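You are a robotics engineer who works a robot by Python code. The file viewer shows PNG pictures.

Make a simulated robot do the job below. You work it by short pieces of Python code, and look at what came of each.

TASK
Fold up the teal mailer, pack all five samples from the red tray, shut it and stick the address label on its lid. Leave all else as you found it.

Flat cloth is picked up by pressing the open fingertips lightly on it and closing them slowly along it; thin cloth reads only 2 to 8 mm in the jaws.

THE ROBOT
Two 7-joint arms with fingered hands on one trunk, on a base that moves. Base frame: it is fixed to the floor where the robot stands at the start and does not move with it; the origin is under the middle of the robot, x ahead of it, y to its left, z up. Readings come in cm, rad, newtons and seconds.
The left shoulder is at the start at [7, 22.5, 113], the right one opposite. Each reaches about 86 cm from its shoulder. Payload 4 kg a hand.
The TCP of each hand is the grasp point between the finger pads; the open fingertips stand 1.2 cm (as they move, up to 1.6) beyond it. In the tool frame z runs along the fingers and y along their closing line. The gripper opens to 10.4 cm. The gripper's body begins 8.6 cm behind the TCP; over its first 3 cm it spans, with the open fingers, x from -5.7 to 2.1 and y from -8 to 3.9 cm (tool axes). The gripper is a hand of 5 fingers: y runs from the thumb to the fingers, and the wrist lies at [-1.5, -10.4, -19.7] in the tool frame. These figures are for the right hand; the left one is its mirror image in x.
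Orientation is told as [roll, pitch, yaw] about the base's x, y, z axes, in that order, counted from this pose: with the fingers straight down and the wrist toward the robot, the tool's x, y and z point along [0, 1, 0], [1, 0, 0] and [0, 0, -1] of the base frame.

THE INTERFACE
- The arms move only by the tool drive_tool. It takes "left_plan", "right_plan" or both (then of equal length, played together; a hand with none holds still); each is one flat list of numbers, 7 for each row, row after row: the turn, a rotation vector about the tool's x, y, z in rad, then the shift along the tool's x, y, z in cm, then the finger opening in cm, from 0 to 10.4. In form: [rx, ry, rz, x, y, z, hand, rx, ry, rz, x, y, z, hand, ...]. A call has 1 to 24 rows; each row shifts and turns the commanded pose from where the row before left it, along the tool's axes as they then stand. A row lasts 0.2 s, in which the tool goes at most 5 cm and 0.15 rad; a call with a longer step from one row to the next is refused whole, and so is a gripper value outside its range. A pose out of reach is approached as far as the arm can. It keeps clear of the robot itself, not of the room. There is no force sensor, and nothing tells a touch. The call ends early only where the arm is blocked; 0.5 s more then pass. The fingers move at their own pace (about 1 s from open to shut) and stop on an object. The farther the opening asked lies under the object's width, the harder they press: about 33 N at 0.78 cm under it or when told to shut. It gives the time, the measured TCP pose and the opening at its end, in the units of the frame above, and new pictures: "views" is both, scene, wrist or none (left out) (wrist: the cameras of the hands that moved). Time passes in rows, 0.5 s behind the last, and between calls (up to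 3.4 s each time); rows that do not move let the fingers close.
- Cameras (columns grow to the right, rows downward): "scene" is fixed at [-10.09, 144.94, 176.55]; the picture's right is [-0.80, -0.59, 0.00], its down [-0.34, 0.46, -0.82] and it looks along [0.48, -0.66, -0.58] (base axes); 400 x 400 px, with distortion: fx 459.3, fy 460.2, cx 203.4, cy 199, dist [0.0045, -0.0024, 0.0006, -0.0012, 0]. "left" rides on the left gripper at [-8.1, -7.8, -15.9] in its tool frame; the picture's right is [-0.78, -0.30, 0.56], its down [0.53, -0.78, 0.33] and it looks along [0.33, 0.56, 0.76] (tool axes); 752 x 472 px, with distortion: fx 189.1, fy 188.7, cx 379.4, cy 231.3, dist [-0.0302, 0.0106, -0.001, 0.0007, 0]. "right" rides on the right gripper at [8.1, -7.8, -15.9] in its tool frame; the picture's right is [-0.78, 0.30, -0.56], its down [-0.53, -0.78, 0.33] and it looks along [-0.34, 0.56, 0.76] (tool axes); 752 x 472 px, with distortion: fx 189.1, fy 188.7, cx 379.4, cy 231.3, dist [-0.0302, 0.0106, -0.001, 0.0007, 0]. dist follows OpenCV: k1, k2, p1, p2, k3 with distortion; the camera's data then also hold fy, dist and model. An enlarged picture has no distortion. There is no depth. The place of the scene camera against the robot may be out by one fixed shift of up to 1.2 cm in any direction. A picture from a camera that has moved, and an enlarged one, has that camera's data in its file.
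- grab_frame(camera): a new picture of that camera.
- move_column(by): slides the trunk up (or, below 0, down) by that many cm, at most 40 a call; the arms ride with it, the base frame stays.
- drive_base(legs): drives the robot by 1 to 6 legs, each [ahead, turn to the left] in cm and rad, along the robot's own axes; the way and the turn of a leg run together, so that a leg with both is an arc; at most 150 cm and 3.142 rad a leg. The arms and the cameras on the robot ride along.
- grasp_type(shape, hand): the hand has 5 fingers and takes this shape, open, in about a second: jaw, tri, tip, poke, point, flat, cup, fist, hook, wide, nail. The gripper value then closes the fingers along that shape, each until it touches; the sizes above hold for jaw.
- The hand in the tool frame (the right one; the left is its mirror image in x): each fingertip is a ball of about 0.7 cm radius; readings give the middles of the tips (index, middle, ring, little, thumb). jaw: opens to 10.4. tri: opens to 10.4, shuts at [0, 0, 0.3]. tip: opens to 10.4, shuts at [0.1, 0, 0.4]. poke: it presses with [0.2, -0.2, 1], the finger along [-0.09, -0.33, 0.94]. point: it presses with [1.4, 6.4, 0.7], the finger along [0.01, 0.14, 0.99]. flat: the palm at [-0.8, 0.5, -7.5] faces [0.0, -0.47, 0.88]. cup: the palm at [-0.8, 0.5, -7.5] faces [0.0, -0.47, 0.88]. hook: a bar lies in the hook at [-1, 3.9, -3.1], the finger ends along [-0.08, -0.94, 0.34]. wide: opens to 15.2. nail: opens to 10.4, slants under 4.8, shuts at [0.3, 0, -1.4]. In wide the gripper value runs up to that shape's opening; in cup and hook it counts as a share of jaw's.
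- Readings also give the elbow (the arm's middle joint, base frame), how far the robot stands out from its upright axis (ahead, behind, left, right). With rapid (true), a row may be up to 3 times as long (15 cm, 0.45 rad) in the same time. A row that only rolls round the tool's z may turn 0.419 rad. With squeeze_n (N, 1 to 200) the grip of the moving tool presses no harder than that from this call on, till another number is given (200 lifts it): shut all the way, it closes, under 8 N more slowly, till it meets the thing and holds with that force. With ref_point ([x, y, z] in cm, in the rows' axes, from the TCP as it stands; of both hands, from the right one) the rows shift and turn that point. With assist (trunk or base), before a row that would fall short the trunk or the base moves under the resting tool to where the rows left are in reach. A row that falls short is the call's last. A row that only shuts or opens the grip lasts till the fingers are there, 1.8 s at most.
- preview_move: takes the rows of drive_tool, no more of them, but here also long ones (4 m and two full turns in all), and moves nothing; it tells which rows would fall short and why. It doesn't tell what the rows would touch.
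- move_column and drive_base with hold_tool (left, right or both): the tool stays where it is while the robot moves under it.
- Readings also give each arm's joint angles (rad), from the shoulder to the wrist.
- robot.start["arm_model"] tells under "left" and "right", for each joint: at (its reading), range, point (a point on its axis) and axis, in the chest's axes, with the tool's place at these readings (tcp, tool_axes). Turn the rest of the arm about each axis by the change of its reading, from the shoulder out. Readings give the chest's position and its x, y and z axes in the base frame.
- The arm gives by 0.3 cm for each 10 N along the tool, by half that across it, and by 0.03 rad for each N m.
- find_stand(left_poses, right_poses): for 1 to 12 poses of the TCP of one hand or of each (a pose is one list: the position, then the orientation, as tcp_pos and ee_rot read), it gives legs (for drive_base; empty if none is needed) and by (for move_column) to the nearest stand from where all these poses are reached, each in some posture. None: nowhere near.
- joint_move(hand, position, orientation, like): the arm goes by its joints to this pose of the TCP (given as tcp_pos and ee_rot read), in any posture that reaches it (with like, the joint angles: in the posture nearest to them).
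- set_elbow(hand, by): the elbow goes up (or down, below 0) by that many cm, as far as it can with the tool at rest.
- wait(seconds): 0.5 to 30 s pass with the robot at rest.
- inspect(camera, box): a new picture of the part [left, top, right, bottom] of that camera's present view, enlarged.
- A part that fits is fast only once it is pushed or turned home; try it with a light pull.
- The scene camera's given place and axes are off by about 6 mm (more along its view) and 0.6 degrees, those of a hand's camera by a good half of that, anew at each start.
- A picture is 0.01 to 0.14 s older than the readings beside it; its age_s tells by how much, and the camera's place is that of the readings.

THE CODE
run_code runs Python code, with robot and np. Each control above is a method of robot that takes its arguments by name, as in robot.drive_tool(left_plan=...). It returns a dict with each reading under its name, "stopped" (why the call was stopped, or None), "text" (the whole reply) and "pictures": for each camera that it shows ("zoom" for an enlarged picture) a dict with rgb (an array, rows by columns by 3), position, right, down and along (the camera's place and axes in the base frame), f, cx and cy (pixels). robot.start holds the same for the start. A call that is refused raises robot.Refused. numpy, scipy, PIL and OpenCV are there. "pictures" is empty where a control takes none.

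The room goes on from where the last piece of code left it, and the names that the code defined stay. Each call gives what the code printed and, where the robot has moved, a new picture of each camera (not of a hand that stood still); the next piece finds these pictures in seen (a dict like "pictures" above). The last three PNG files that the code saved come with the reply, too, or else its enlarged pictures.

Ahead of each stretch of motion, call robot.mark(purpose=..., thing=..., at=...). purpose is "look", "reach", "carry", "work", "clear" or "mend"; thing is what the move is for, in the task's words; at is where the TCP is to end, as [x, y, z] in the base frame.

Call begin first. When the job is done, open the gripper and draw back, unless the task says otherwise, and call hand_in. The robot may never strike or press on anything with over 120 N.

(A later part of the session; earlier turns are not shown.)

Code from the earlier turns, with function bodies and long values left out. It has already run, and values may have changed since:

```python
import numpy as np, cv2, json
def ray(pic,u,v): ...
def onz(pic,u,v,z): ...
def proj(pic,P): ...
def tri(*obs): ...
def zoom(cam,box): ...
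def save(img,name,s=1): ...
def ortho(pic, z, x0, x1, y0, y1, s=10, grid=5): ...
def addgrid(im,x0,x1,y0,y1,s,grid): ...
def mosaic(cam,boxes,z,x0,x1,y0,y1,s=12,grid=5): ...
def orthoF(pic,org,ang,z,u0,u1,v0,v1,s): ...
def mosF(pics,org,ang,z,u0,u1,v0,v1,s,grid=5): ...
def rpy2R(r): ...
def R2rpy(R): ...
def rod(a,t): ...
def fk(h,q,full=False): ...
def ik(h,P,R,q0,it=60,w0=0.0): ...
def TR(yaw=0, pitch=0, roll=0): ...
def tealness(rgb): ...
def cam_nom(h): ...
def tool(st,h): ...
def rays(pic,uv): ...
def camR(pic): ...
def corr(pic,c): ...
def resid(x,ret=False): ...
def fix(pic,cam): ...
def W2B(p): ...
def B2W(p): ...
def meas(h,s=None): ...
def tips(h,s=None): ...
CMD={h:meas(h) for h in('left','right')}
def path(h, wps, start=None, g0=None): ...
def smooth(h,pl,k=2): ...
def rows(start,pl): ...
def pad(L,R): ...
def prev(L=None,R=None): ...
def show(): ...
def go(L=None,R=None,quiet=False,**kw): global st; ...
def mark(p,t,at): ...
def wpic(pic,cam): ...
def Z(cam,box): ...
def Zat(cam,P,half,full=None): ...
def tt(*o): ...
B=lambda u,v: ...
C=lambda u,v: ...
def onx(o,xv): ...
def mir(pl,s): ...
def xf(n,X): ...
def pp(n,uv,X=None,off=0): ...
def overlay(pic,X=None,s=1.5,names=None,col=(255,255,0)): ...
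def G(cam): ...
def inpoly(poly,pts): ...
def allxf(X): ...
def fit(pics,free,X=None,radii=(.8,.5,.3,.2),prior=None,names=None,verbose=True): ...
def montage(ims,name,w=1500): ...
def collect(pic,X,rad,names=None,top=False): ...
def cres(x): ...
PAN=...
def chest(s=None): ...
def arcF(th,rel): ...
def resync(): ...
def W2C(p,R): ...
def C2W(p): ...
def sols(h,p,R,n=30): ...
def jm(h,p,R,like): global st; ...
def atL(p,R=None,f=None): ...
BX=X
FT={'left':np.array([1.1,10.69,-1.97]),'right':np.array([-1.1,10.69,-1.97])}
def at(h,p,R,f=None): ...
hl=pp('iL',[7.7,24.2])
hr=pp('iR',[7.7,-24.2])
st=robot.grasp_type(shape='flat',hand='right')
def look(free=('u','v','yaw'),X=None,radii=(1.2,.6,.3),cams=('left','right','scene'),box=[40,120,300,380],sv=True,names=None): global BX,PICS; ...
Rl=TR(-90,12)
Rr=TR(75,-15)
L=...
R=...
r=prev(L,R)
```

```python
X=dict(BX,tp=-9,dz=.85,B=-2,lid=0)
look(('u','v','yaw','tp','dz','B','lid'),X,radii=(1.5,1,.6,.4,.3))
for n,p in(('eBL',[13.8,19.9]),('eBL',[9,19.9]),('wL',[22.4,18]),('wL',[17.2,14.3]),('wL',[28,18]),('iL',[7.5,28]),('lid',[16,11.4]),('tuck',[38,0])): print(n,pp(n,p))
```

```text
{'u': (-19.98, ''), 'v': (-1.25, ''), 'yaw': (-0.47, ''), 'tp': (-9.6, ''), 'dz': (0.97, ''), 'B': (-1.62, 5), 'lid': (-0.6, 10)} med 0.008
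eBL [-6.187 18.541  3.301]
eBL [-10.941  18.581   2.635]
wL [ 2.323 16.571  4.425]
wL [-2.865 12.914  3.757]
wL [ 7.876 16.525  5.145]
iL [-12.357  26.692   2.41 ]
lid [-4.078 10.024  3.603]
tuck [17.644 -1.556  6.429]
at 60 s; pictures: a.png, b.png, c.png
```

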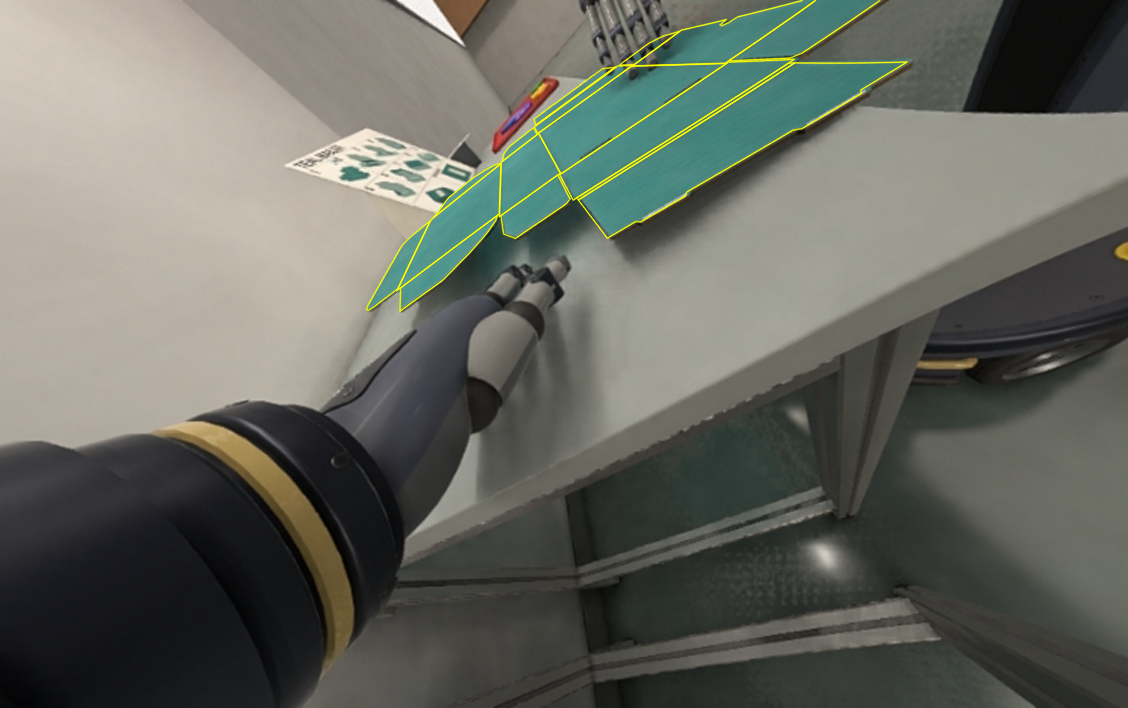

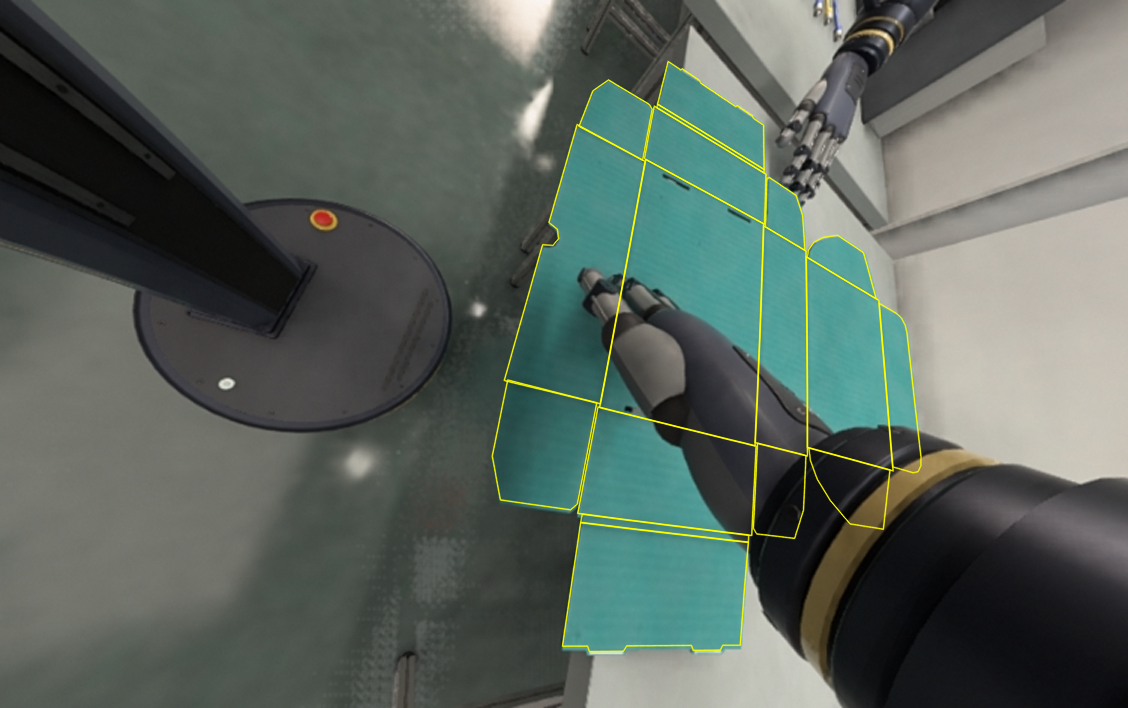

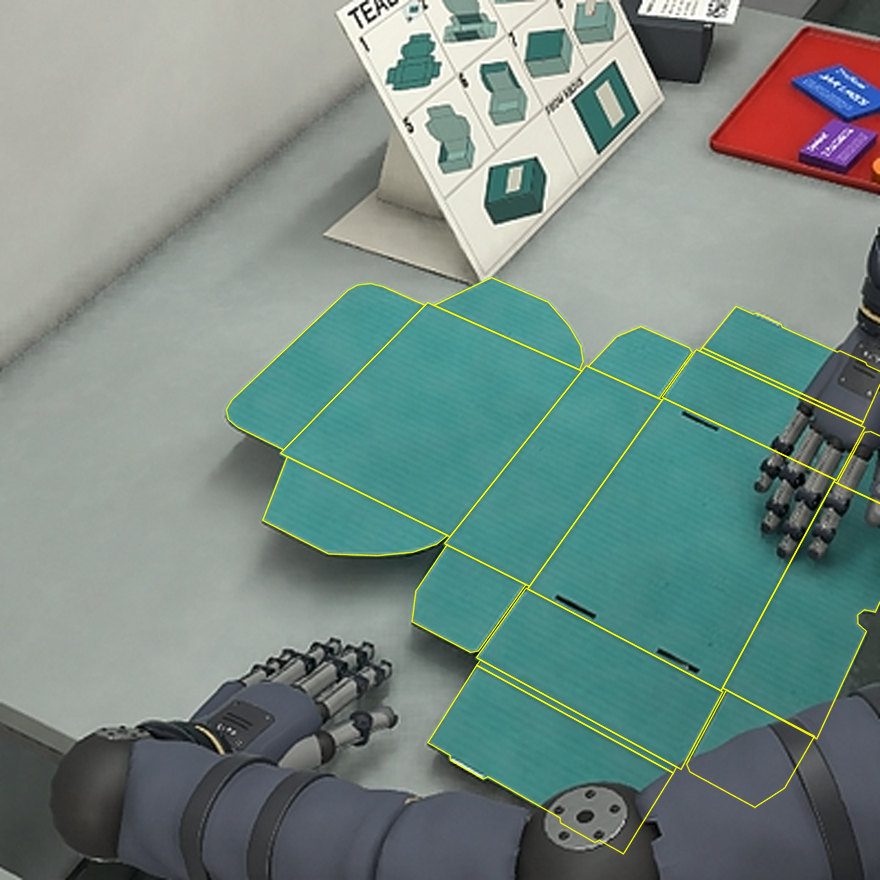

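```python
MCP=np.array([[.75,1.9,-6.2],[-1.1,2.1,-6.0],[-2.8,1.9,-6.2],[-4.4,1.2,-6.7]]);CMC=np.array([.5,-3.2,-9.4])
def chain(a,b,ra,rb,n): return [(a+(b-a)*t,ra+(rb-ra)*t) for t in np.linspace(0,1,n)]
def handmodel(h,tp):
    # tp: fingertip readings (tool frame); returns centres, radii, tags
    sx=np.array([1 if h=='right' else -1,1,1]);tp=np.array(tp,float)*sx;o=[];tag=[]
    Ls=[(4.2,2.5,1.8),(4.6,2.8,1.95),(4.3,2.6,1.85),(3.4,2.0,1.7)]
    for i in range(4):
        m=MCP[i];v=tp[i]-m;D=np.linalg.norm(v);l=np.array(Ls[i]);l=l*max(1,D/l.sum())
        bs=np.linspace(0,1.9,96);e=l[0]+l[1]*np.exp(1j*bs)+l[2]*np.exp(1.7j*bs);b=bs[np.argmin(np.abs(np.abs(e)-D))]
        pts=np.cumsum([l[0],l[1]*np.exp(1j*b),l[2]*np.exp(1.7j*b)]);pts=pts*np.exp(-1j*np.angle(pts[-1]))
        e1=v/D;e2=np.cross([1,0,0],e1);e2/=np.linalg.norm(e2)
        J=[m]+[m+e1*p.real+e2*p.imag for p in pts];d=(J[3]-J[2]);d/=np.linalg.norm(d)
        c=chain(J[0],J[1],1.15,.95,4)+chain(J[1],J[2],.95,.85,3)[1:]+chain(J[2],J[3]+.3*d,.85,.66,3)[1:];o+=c;tag+=['f%d'%i]*len(c)
    v=tp[4]-CMC;D=np.linalg.norm(v);out=np.array([.5,-1,0.]);out=out-v*(out@v)/D**2;out/=np.linalg.norm(out)
    bow=np.sqrt(max(10.6**2-D**2,4))*.4
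    M=CMC+v*.46+out*bow*.9+np.array([.5,0,0])*(tp[4][0]>2);I=CMC+v*.79+out*bow*.8+np.array([.5,0,0])*(tp[4][0]>2);d=tp[4]-I;d/=np.linalg.norm(d)
    c=chain(CMC,M,1.9,1.2,4)+chain(M,I,1.1,1.,3)[1:]+chain(I,tp[4]+.3*d,1.,.7,3)[1:];o+=c;tag+=['th']*len(c)
    for m,x_ in zip(MCP,(.2,-1,-2,-3.2)):
        c=chain(m+[0,-1.2,-.8],np.array([x_,-4.3,-11.3]),1.4,2.,4);o+=c;tag+=['palm']*4
    c=chain(np.array([-1.5,-6.3,-14.3]),np.array([-1.5,-10.4,-19.7]),4,4.2,3);o+=c;tag+=['wrist']*3
    c=chain(np.array([8.6,-8.7,-17.1]),np.array([3,-8,-17]),2.2,1,4);o+=c;tag+=['cam']*4
    return np.array([p for p,r in o])*sx,np.array([r for p,r in o]),np.array(tag)
HM={}
def hm(h): 
    HM[h]=handmodel(h,st[h+'_fingertips']);return HM[h]
def drawhands(pic,im,s):
    for h in('left','right'):
        c,r,tg=hm(h);P,R=meas(h);C=c@R.T+P;z=(C-pic['position'])@pic['along']
        for (u,v),rr,zz in zip(proj(pic,C),r,z):
            if zz>6 and abs(u)<3000 and abs(v)<3000: cv2.circle(im,(int((u+.5)*s),int((v+.5)*s)),int(rr*pic['f']/zz*s),(255,60,60),1)
    return im
for cam,box,n,s_ in(('scene',[60,290,170,380],'a',2.2),('scene',[245,190,345,290],'b',2.2),('right',[500,0,640,150],'c',1.5)):
    z=Z(cam,box);save(drawhands(z,cv2.resize(z['rgb'],None,fx=s_,fy=s_),s_),n+'.png')
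```

```text
at 60 s; pictures: a.png, b.png, c.png
```

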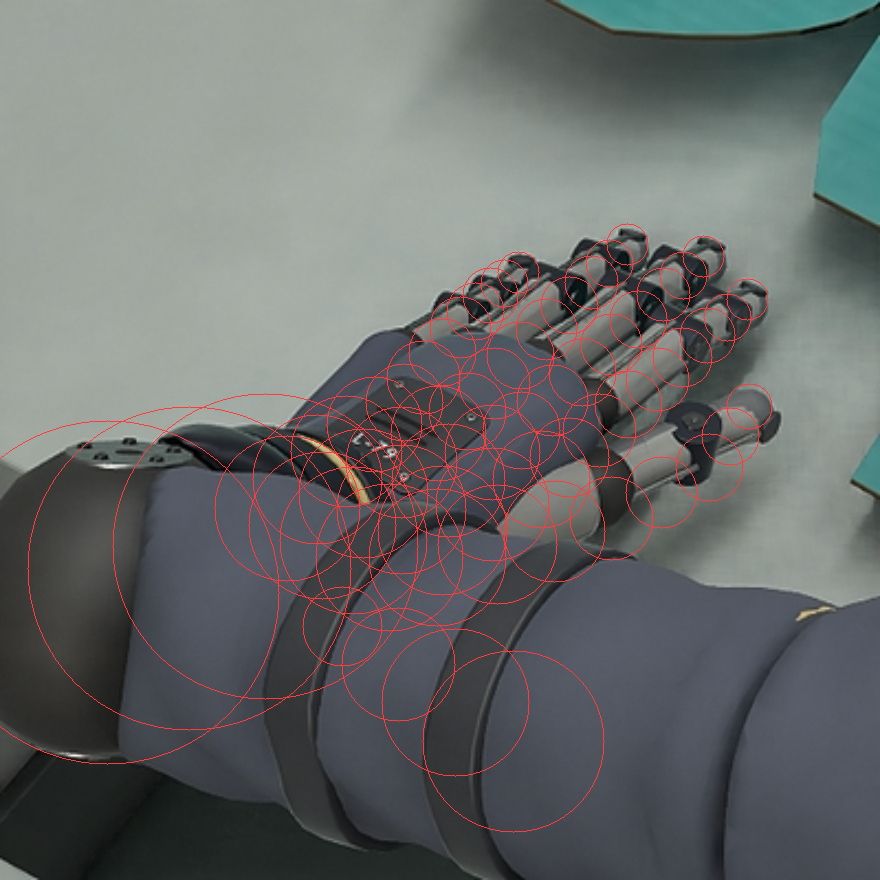

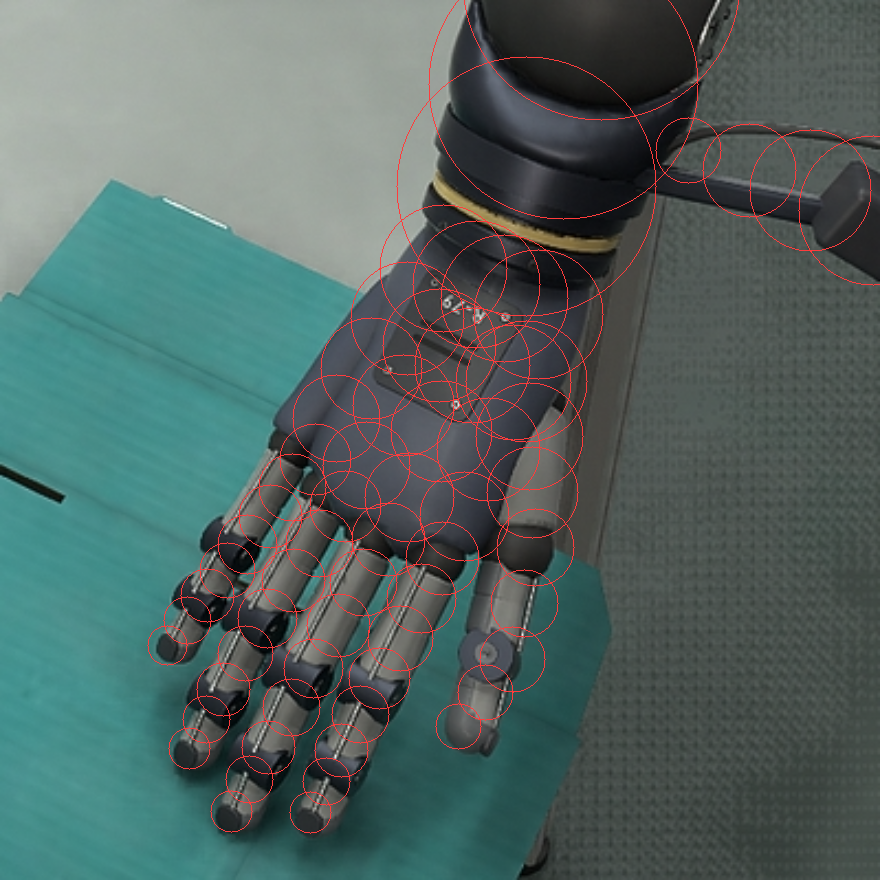

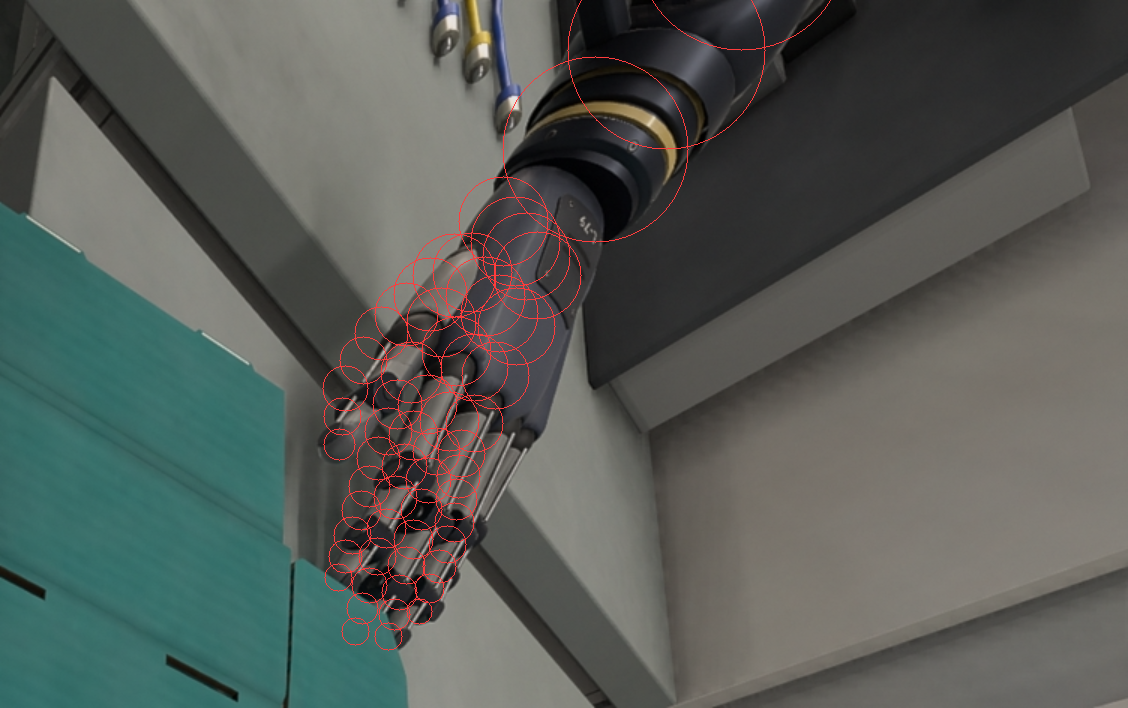

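```python
MCP=np.array([[.85,2.1,-6.7],[-1.2,2.25,-6.55],[-3.1,1.9,-6.8],[-4.8,1.1,-7.1]])
_hm0=handmodel
def handmodel(h,tp):
    c,r,tag=_hm0(h,tp);sx=np.array([1 if h=='right' else -1,1,1]);t=np.array(tp[4],float)*sx
    if t[0]>2.5:
        i=np.where(tag=='th')[0];C0=np.array([.7,-3.,-9.6]);v=t-C0
        for k,f in zip(i,(0,.15,.3,.46,.62,.79,.9,1.035)): c[k]=(C0+v*f+np.array([.25,0,0])*np.sin(np.pi*min(f,1)))*sx
    return c,r,tag
def pdist(n,F,C):
    R,t=F[n];l=(C-t)@R;poly=np.array(PAN[n][3]);ins=inpoly(poly,l[:,:2]);d=np.full(len(C),1e9)
    for a,b in zip(poly,np.roll(poly,-1,0)):
        s=np.clip((l[:,:2]-a)@(b-a)/((b-a)@(b-a)),0,1);d=np.minimum(d,np.linalg.norm(l[:,:2]-a-s[:,None]*(b-a),axis=1))
    d[ins]=0;return np.hypot(d,l[:,2]),l[:,2]
def clear(h,P,R,X,thr=.6,model=None):
    c,r,tag=model or hm(h);C=c@R.T+P;F=allxf(X);o=[]
    for n in PAN:
        d,side=pdist(n,F,C);d=d-r-.08;i=np.argmin(d)
        if d[i]<thr:o.append('%s:%s%s%.1f'%(n,tag[i],'^' if side[i]>0 else 'v',d[i]))
    dt=np.hypot(np.maximum(-25-C[:,0],0),np.maximum(C[:,2]-.09,0))-r;i=np.argmin(dt)
    if dt[i]<thr:o.append('table:%s %.1f'%(tag[i],dt[i]))
    return ' '.join(o)
Rl1=TR(-83,12)
for v in(20,16,12,8): print(v,clear('left',at('left',[3.2,v,1.3],Rl1),Rl1,BX))
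Xflat=dict(BX,u=-19.85,tp=0,dz=.03,B=0,lid=0)
Rr=TR(55,6);pr_hold=[-17.2,-4.5,-.45]
def pushpose(h,R,X,n,uv,tags,model=None,side=-1,gap=0):
    # TCP pose such that the leading ball of tags touches panel n's plane from side at about local point uv
    c,r,tag=model or hm(h);m=np.isin(tag,tags);Rn,t=xf(n,X);nn=Rn[:,2]*side;C=c[m]@R.T
    lead=np.min(C@nn-r[m]);return nn,lead
def arcB(th,r,v,R):
    X=dict(Xflat,B=th);Rn,t=xf('B',X);nn=-Rn[:,2];p=pp('B',[8.1+r,v],X)
    P=at('left',p,R);c,rad,tag=hm('left');C=c@R.T+P;l=(C-t)@Rn;m=(np.abs(l[:,1])<11.5+rad*.3)
    lead=np.min((C[m]-p)@nn-rad[m]);return P-nn*(lead-.08),X
arc=[]
for th in(12,20,30,40,50,60,70,80,90,100,110,120,130):
    f=np.clip((th-12)/70,0,1);R=TR(-83-19*f,12-6*f);P,X=arcB(th,14.5,9.2-6*f,R);arc.append((P,R,th))
    print(th,(P+R@FT['left']).round(1),clear('left',P,R,X),'|',clear('right',at('right',pr_hold,Rr),Rr,X,1.5))
```

```text
20 table:f1 0.4
16 table:f1 0.4
12 table:f1 0.4
8 wL:f0v-0.6 table:f1 0.4
12 [2.9 7.8 1.3] lid:f0v-0.3 wL:f1v-1.1 table:f1 0.5 | base:f2v-0.8 oR:f3^1.5 table:f1 -0.8
20 [2.9 7.1 2.7] lid:f0v0.0 wL:f1^-1.0 | base:f2v-0.8 oR:f3^1.5 table:f1 -0.8
30 [2.5 6.2 4.6] lid:f0v0.0 wL:palmv-1.3 | base:f2v-0.8 oR:f3^1.5 table:f1 -0.8
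40 [1.7 5.4 6.9] lid:f0v-0.1 wL:f0v-1.1 | base:f2v-0.8 oR:f3^1.5 table:f1 -0.8
50 [2.1 4.5 7.6] lid:thv-0.0 wL:thv-0.4 | base:f2v-0.8 oR:f3^1.5 table:f1 -0.8
60 [0.6 3.7 9.8] lid:thv-0.0 wL:thv0.0 | base:f2v-0.8 oR:f3^1.5 table:f1 -0.8
70 [-1.4  2.8 11.9] lid:thv0.0 wL:thv0.2 | base:f2v-0.8 oR:f3^1.5 table:f1 -0.8
80 [-3.9  2.  13.6] lid:thv0.0 | base:f2v-0.8 oR:f3^1.5 table:f1 -0.8
90 [-6.7  1.8 14.7] lid:thv0.0 | base:f2v-0.8 oR:f3^1.5 table:f1 -0.8
100 [-9.7  1.9 15.3] lid:thv-0.0 | base:f2v-0.8 oR:f3^1.5 table:f1 -0.8
110 [-12.9   1.9  15.2] lid:thv0.0 | base:f2v-0.8 oR:f3^1.5 table:f1 -0.8
120 [-16.    1.9  14.5] lid:thv-0.0 | base:f2v-0.8 oR:f3^1.5 table:f1 -0.8
130 [-19.    1.9  13.1] lid:thv0.0 | base:f2v-0.8 oR:f3^1.5 wR:wrist^1.3 table:f1 -0.8
at 60 s; pictures: none, as the robot has not moved
```

```python
mark('work','teal mailer, back wall',at('left',[3.1,9,1.3],Rl1))
L=path('left',[(at('left',[2,19.5,1.3],Rl1),Rl1,None,2.8),(at('left',[3.1,16,1.3],Rl1),Rl1,None,2),(at('left',[3.1,9,1.3],Rl1),Rl1,None,1.8)])
nL=len(L);pr_hold=[-17.2,-4.5,-.7]
R=[(CMD['right'][0],CMD['right'][1],10.4)]*nL+path('right',[(at('right',[-27,-4,1.6],TR(74,-14)),TR(74,-14),None,.6),(at('right',[-22,-4.3,3.3],TR(64,-4)),TR(64,-4),None,3),(at('right',[-17.4,-4.5,3],Rr),Rr,None,2.5),(at('right',pr_hold,Rr),Rr,None,.7)])
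r=prev(L,R)
if 'every row' in r['text']:
    go(L,R);print(tips('left')[1],tips('right'))
    look(('u','v','yaw','B','lid','wL'),dict(Xflat,B=14),radii=(2,1.2,.6,.4,.3))
```

```text
n 21 k 1 every row is in reach
left fingertips at the last pose, as now bent (base frame): [[53.3, 81.2, 87.5], [55.8, 80.8, 87.2], [57.7, 82.3, 87.5], [59.1, 85.4, 87.8], [49.3, 84.5, 88.9]]
right fingertips at the last pose, as now bent (base frame): [[35.4, 64.2, 85.6], [37.9, 64.3, 85.3], [39.5, 62.4, 85.5], [40.5, 59.4, 86.5], [31.0, 61.6, 87.4]]
left tcp [ 0.75 18.97 -3.07] err [-0.03  0.13 -0.22] [ 0.003 -0.002  0.002] w 9.63 elbow [-29.  38.  21.] q [ 1.36  0.72 -1.61  0.91  2.44 -1.14 -1.52]
right tcp [-23.98 -12.17  -3.15] err [0.1  0.23 0.63] [ 0.034 -0.031  0.001] w 0.02 elbow [-39. -53.  23.] q [ 1.36  0.98 -1.82  2.3  -2.41  0.64 -2.48]
[3.044 9.205 0.999] [[-19.653  -3.819   0.851]
 [-17.02   -4.137   0.832]
 [-15.939  -6.412   0.919]
 [-15.512  -9.634   1.531]
 [-24.445  -5.91    2.305]]
{'u': (-19.94, ''), 'v': (-1.37, ''), 'yaw': (-1.13, ''), 'B': (13.72, 5), 'lid': (2.57, 11), 'wL': (21.6, 92)} med 0.005
at 65 s; pictures: scene, right, left, a.png, b.png, c.png
```

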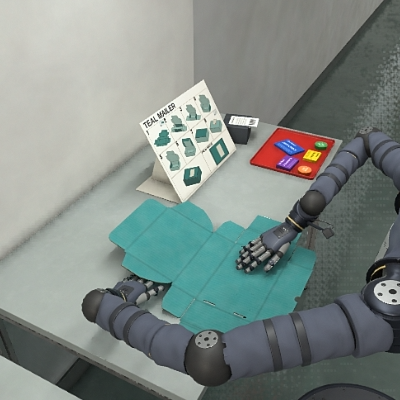

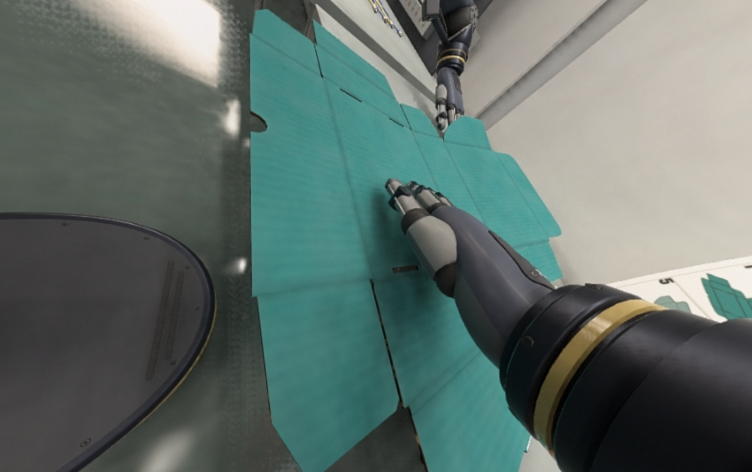

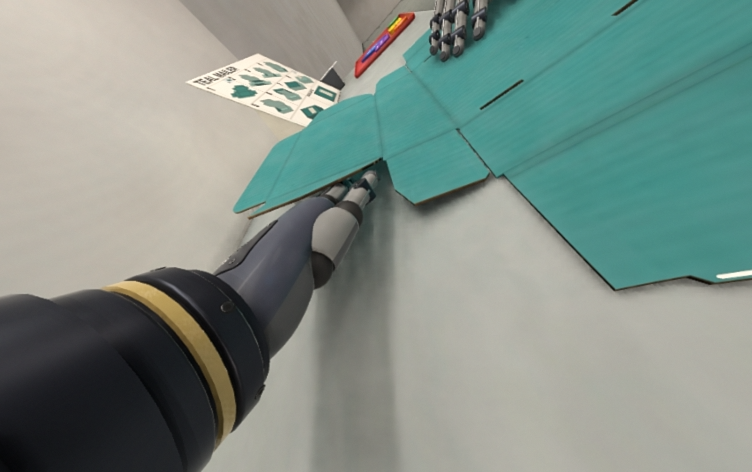

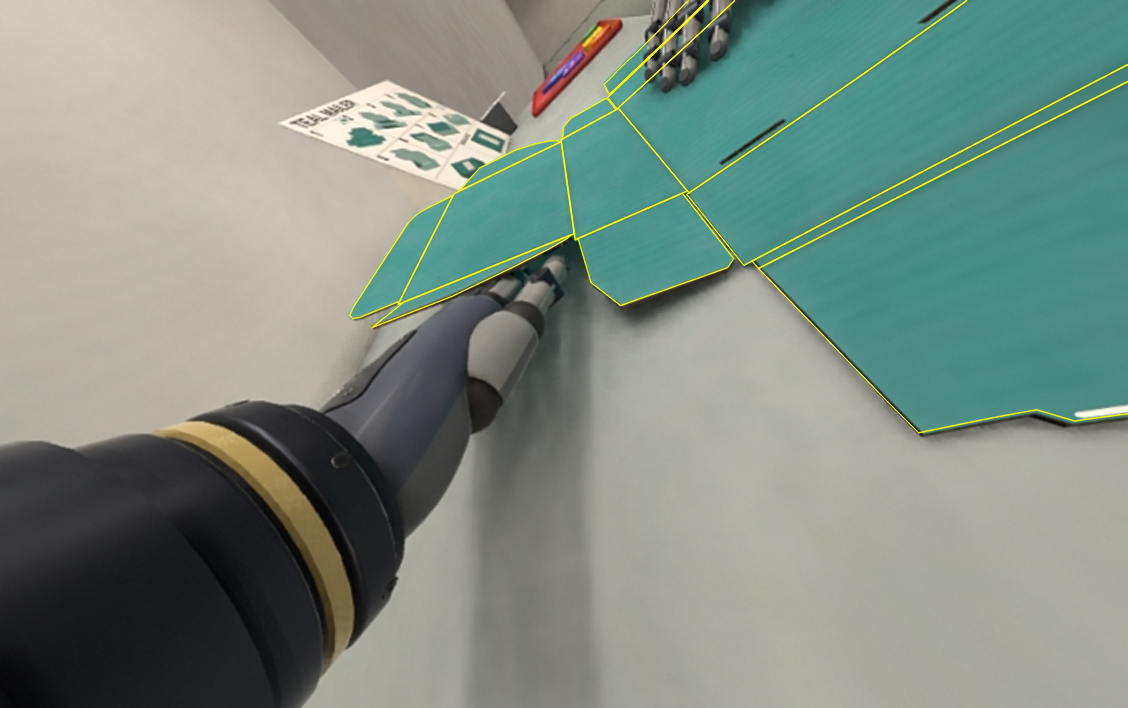

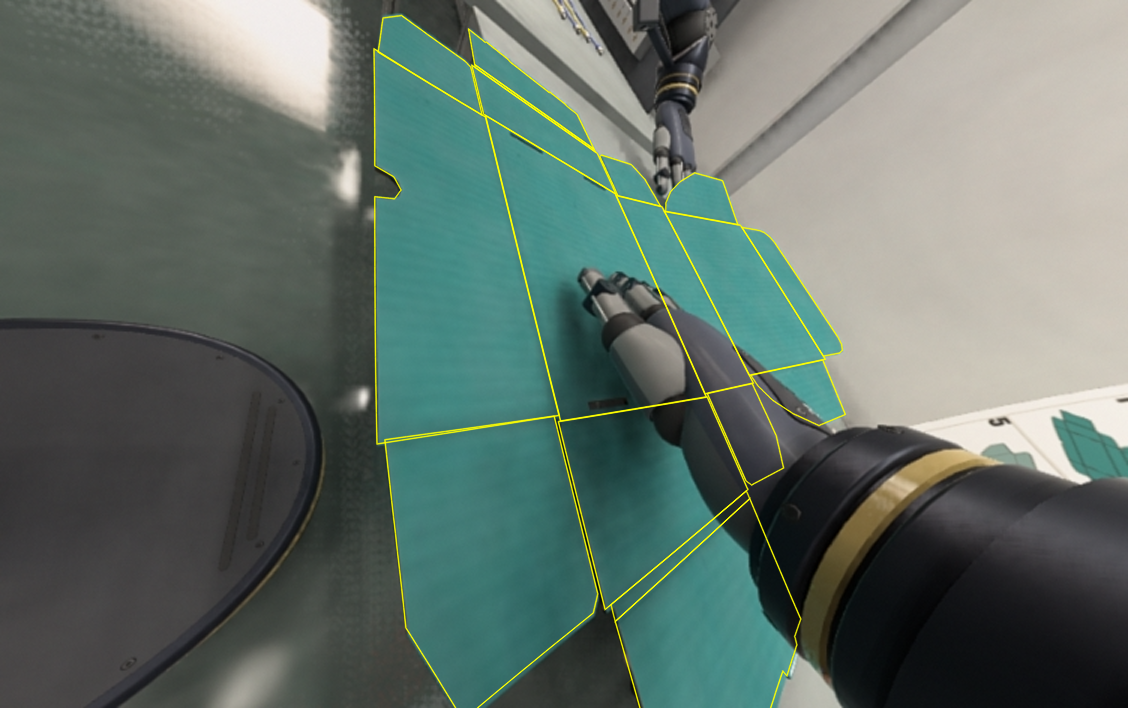

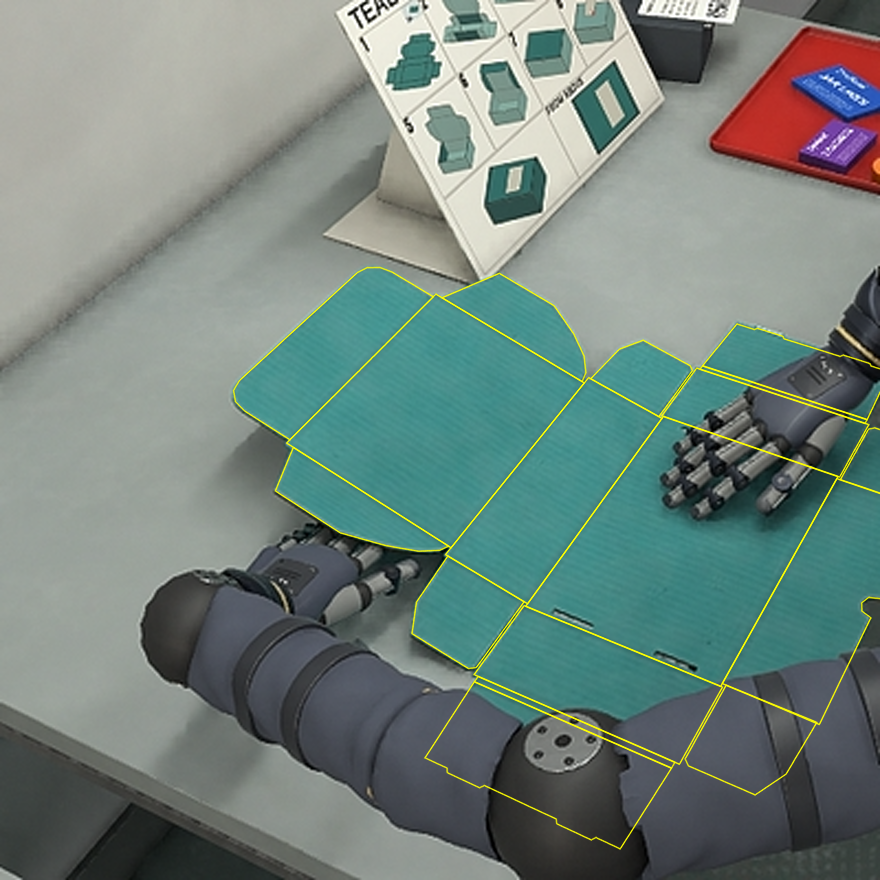

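```python
Xflat=dict(BX,B=0,lid=0,wL=0)
def RB(th): f=np.clip((th-12)/70,0,1);return TR(-83-19*f,12-6*f),9.8-6*f
wp=[]
for th in(22,32,42,52,62,72,82,92,102,111,119):
    R_,v=RB(th);P,X=arcB(th,14.3,v,R_);wp.append((P,R_,None,3.2))
mark('work','teal mailer, back wall',wp[-1][0])
L=smooth('left',path('left',wp),1)
r=prev(L)
if 'every row' in r['text']:
    go(L)
    look(('u','v','yaw','B','lid','wL','wR','tuck'),dict(BX,B=110,lid=12,wL=8),radii=(3,2,1.2,.6,.4,.3))
```

```text
n 11 k 1 every row is in reach
left fingertips at the last pose, as now bent (base frame): [[36.3, 72.6, 100.5], [38.4, 71.2, 100.3], [40.7, 72.0, 100.7], [43.0, 74.4, 101.3], [33.5, 76.6, 102.5]]
left tcp [-14.64  13.43  11.02] err [-0.14  0.66 -0.34] [-0.015  0.    -0.009] w 0.0 elbow [-35.  45.  29.] q [ 1.69  0.98 -1.65  1.67  2.33 -1.23 -1.18]
right tcp [-24.1  -12.12  -2.37] err [-0.02  0.29  1.41] [ 0.084 -0.069  0.008] w 0.02 elbow [-40. -53.  22.] q [ 1.34  1.02 -1.8   2.33 -2.46  0.58 -2.48]
{'u': (-20.38, ''), 'v': (-1.06, ''), 'yaw': (-9.4, ''), 'B': (113.0, 4), 'lid': (9.6, 5), 'wL': (19.28, 27), 'wR': (2.68, 29), 'tuck': (3.41, 52)} med 0.087
at 68 s; pictures: scene, right, left, a.png, b.png, c.png
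```

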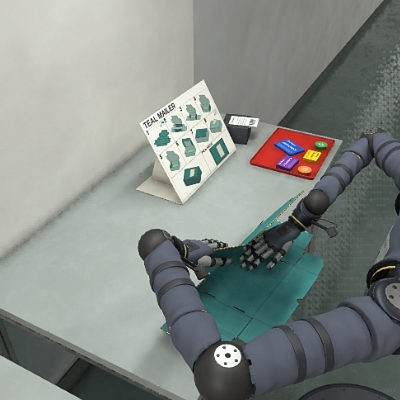

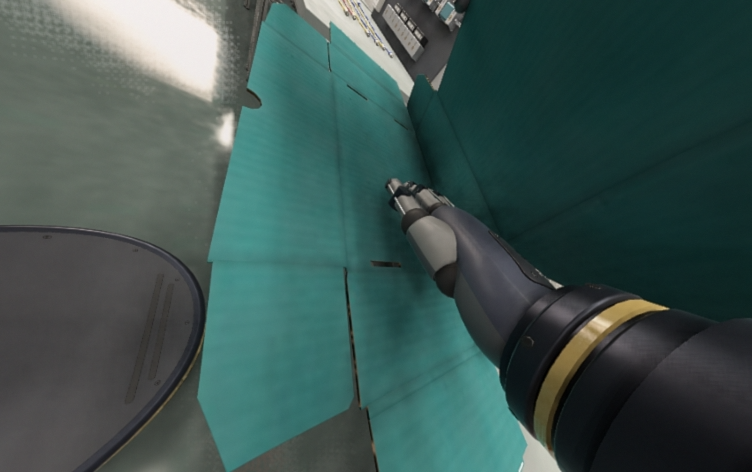

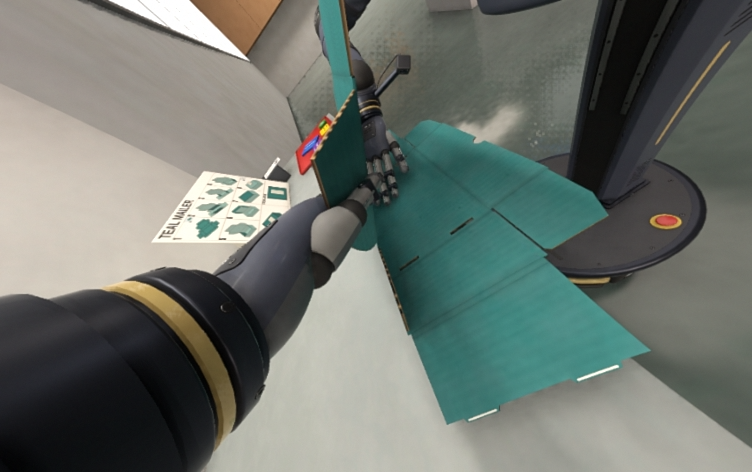

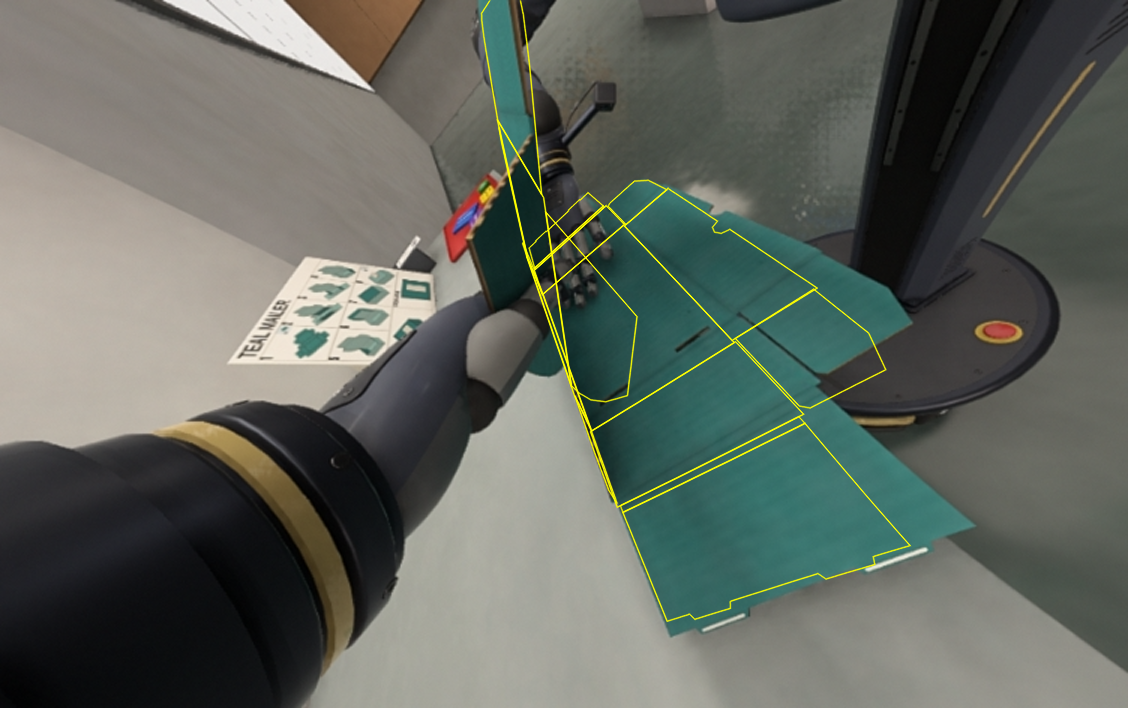

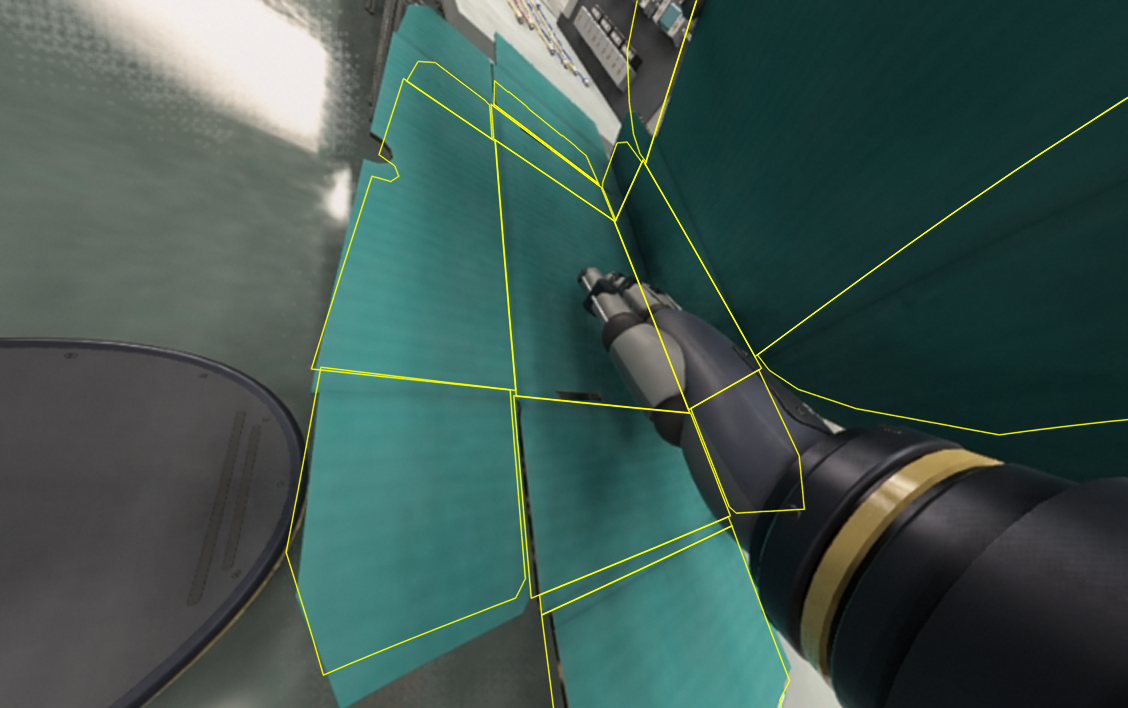

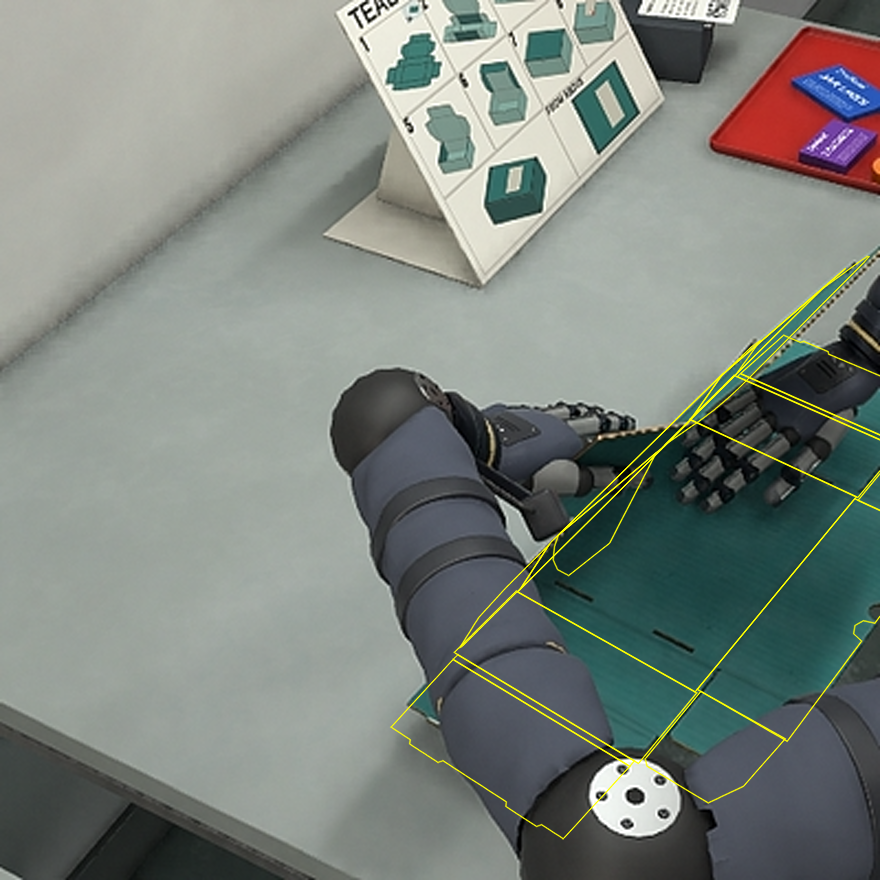

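```python
X=dict(BX,u=-20.5,v=-2,yaw=-7,tr=5,dz=1.2,tp=0,wL=-60,B=112,lid=8)
X=fit([PICS[c] for c in PICS],['u','v','yaw','tr','tp','dz'],X,radii=(3,2,1.2,.8,.5),names=['F','eFL','eFR','oL','iL'])
X=fit([PICS[c] for c in PICS],['u','v','yaw','tr','tp','dz','B','lid','wL','wR','tuck','oR'],X,radii=(2,1.2,.8,.5,.3))
print(st['left_fingertips'],tips('left'))
save(overlay(PICS['left'],X),'a.png');save(Z('left',[290,70,430,270])['rgb'],'b.png',1.6);save(Z('scene',[165,215,265,290])['rgb'],'c.png',2.2)
```

```text
{'u': (-20.88, ''), 'v': (-1.01, ''), 'yaw': (-6.65, ''), 'tr': (4.91, ''), 'tp': (0.64, ''), 'dz': (1.59, '')} med 0.059
{'u': (-20.9, ''), 'v': (-1.07, ''), 'yaw': (-6.73, ''), 'tr': (4.99, ''), 'tp': (0.74, ''), 'dz': (1.5, ''), 'B': (115.73, 3), 'lid': (8.54, 2), 'wL': (-31.23, 38), 'wR': (12.06, 15), 'tuck': (3.93, 40), 'oR': (3.52, 24)} med 0.056
[[-1.07, 9.52, -2.35], [1.07, 10.6, -1.93], [3.26, 9.78, -2.42], [5.48, 7.31, -3.25], [-4.24, 5.52, -4.54]] [[-17.687   4.711  14.48 ]
 [-15.84    3.152  14.198]
 [-13.514   3.529  14.594]
 [-10.796   5.539  15.131]
 [-19.869   9.53   16.171]]
at 68 s; pictures: a.png, b.png, c.png
```

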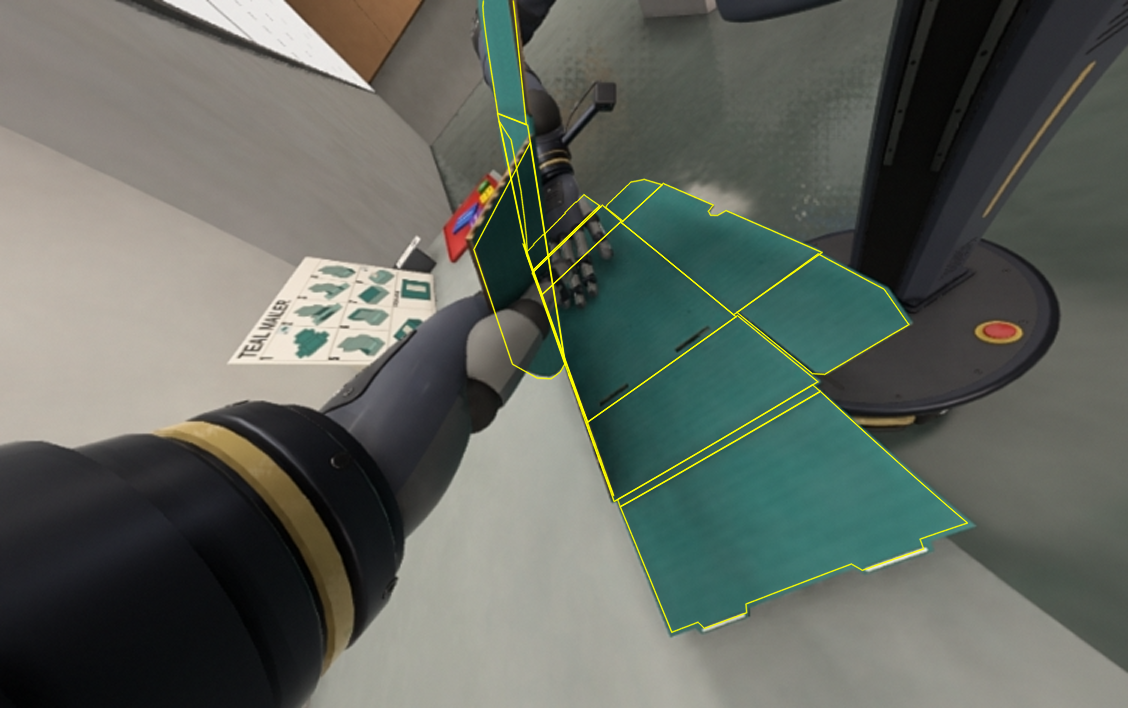

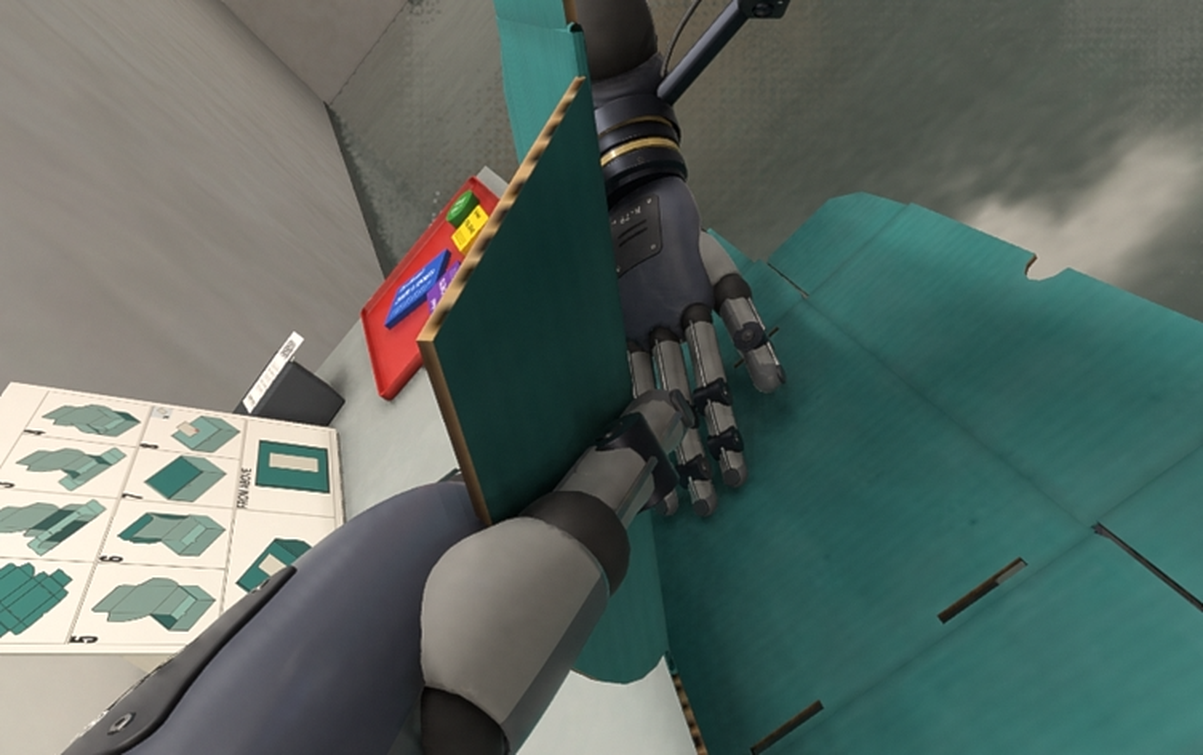

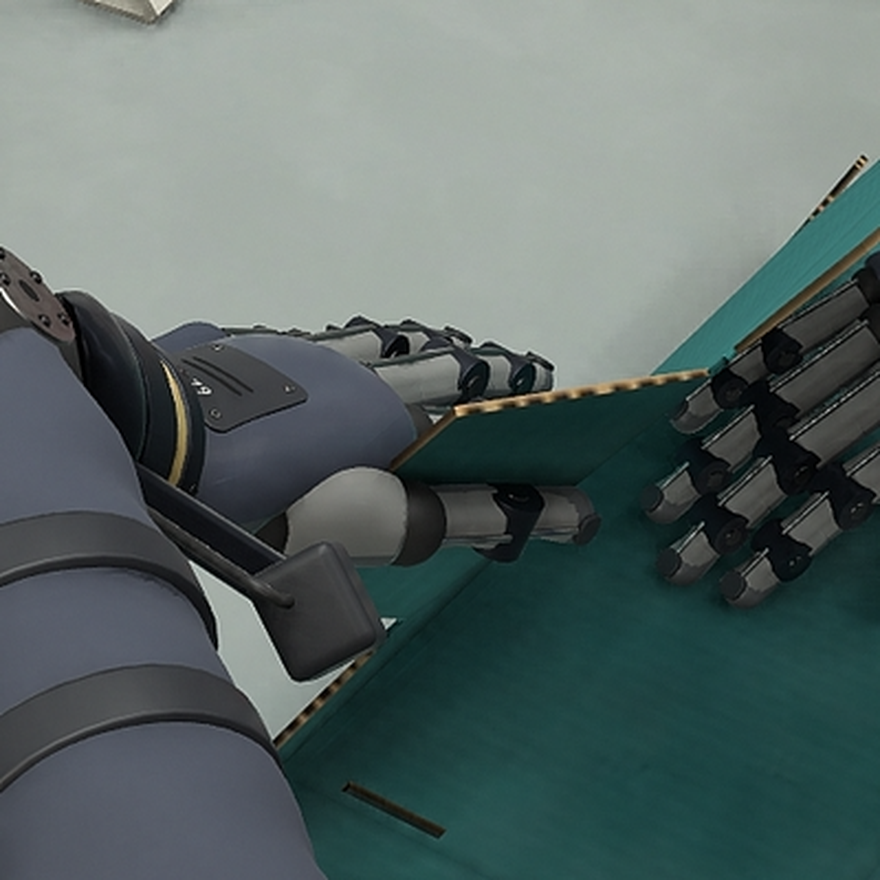

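```python
BX=X
P0,R0_=CMD['left']
mark('clear','teal mailer, back wall',P0+[6.5,16,1])
L=path('left',[(P0+[.6,2,-.3],None,None,1),(P0+[3,8,0],None,None,2),(P0+[6.5,16,1],TR(-95,4),None,2.5)])
r=prev(L)
if 'every row' in r['text']:
    go(L)
    look(None,dict(BX,tr=0,tp=0,dz=.03,B=92,lid=0,wL=-10,wR=0,tuck=0,oR=0),sv=False)
    BX=fit([PICS[c] for c in PICS],['u','v','yaw'],BX,radii=(2,1.2,.8,.5,.3),names=['F','eFL','eFR','oL','iL','oR','iR'])
    look(('B','lid','wL','wR','tuck','eBL','eBR'),BX,radii=(4,3,2,1.2,.6,.4,.3))
```

```text
n 11 k 1 every row is in reach
left fingertips at the last pose, as now bent (base frame): [[41.3, 89.1, 101.1], [43.6, 88.1, 100.9], [45.7, 89.1, 101.3], [47.6, 91.8, 102.1], [37.8, 93.0, 103.1]]
left tcp [-7.97 28.67 12.35] err [ 0.03 -0.1  -0.01] [ 0.006 -0.003 -0.   ] w 0.0 elbow [-36.  46.  30.] q [ 1.72  1.02 -1.67  1.23  2.34 -1.51 -1.42]
right tcp [-24.3  -11.84  -2.94] err [-0.22  0.57  0.84] [ 0.043 -0.044  0.03 ] w 0.02 elbow [-39. -53.  23.] q [ 1.37  0.98 -1.84  2.3  -2.42  0.61 -2.5 ]
{'u': (-21.13, ''), 'v': (-0.85, ''), 'yaw': (-1.18, '')} med 0.023
{'B': (114.03, 2), 'lid': (-22.14, 2), 'wL': (-14.99, 29), 'wR': (-8.44, 4), 'tuck': (-13.83, 6), 'eBL': (-1.6, 56), 'eBR': (14.66, 10)} med 0.048
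at 71 s; pictures: scene, right, left, a.png, b.png, c.png
```

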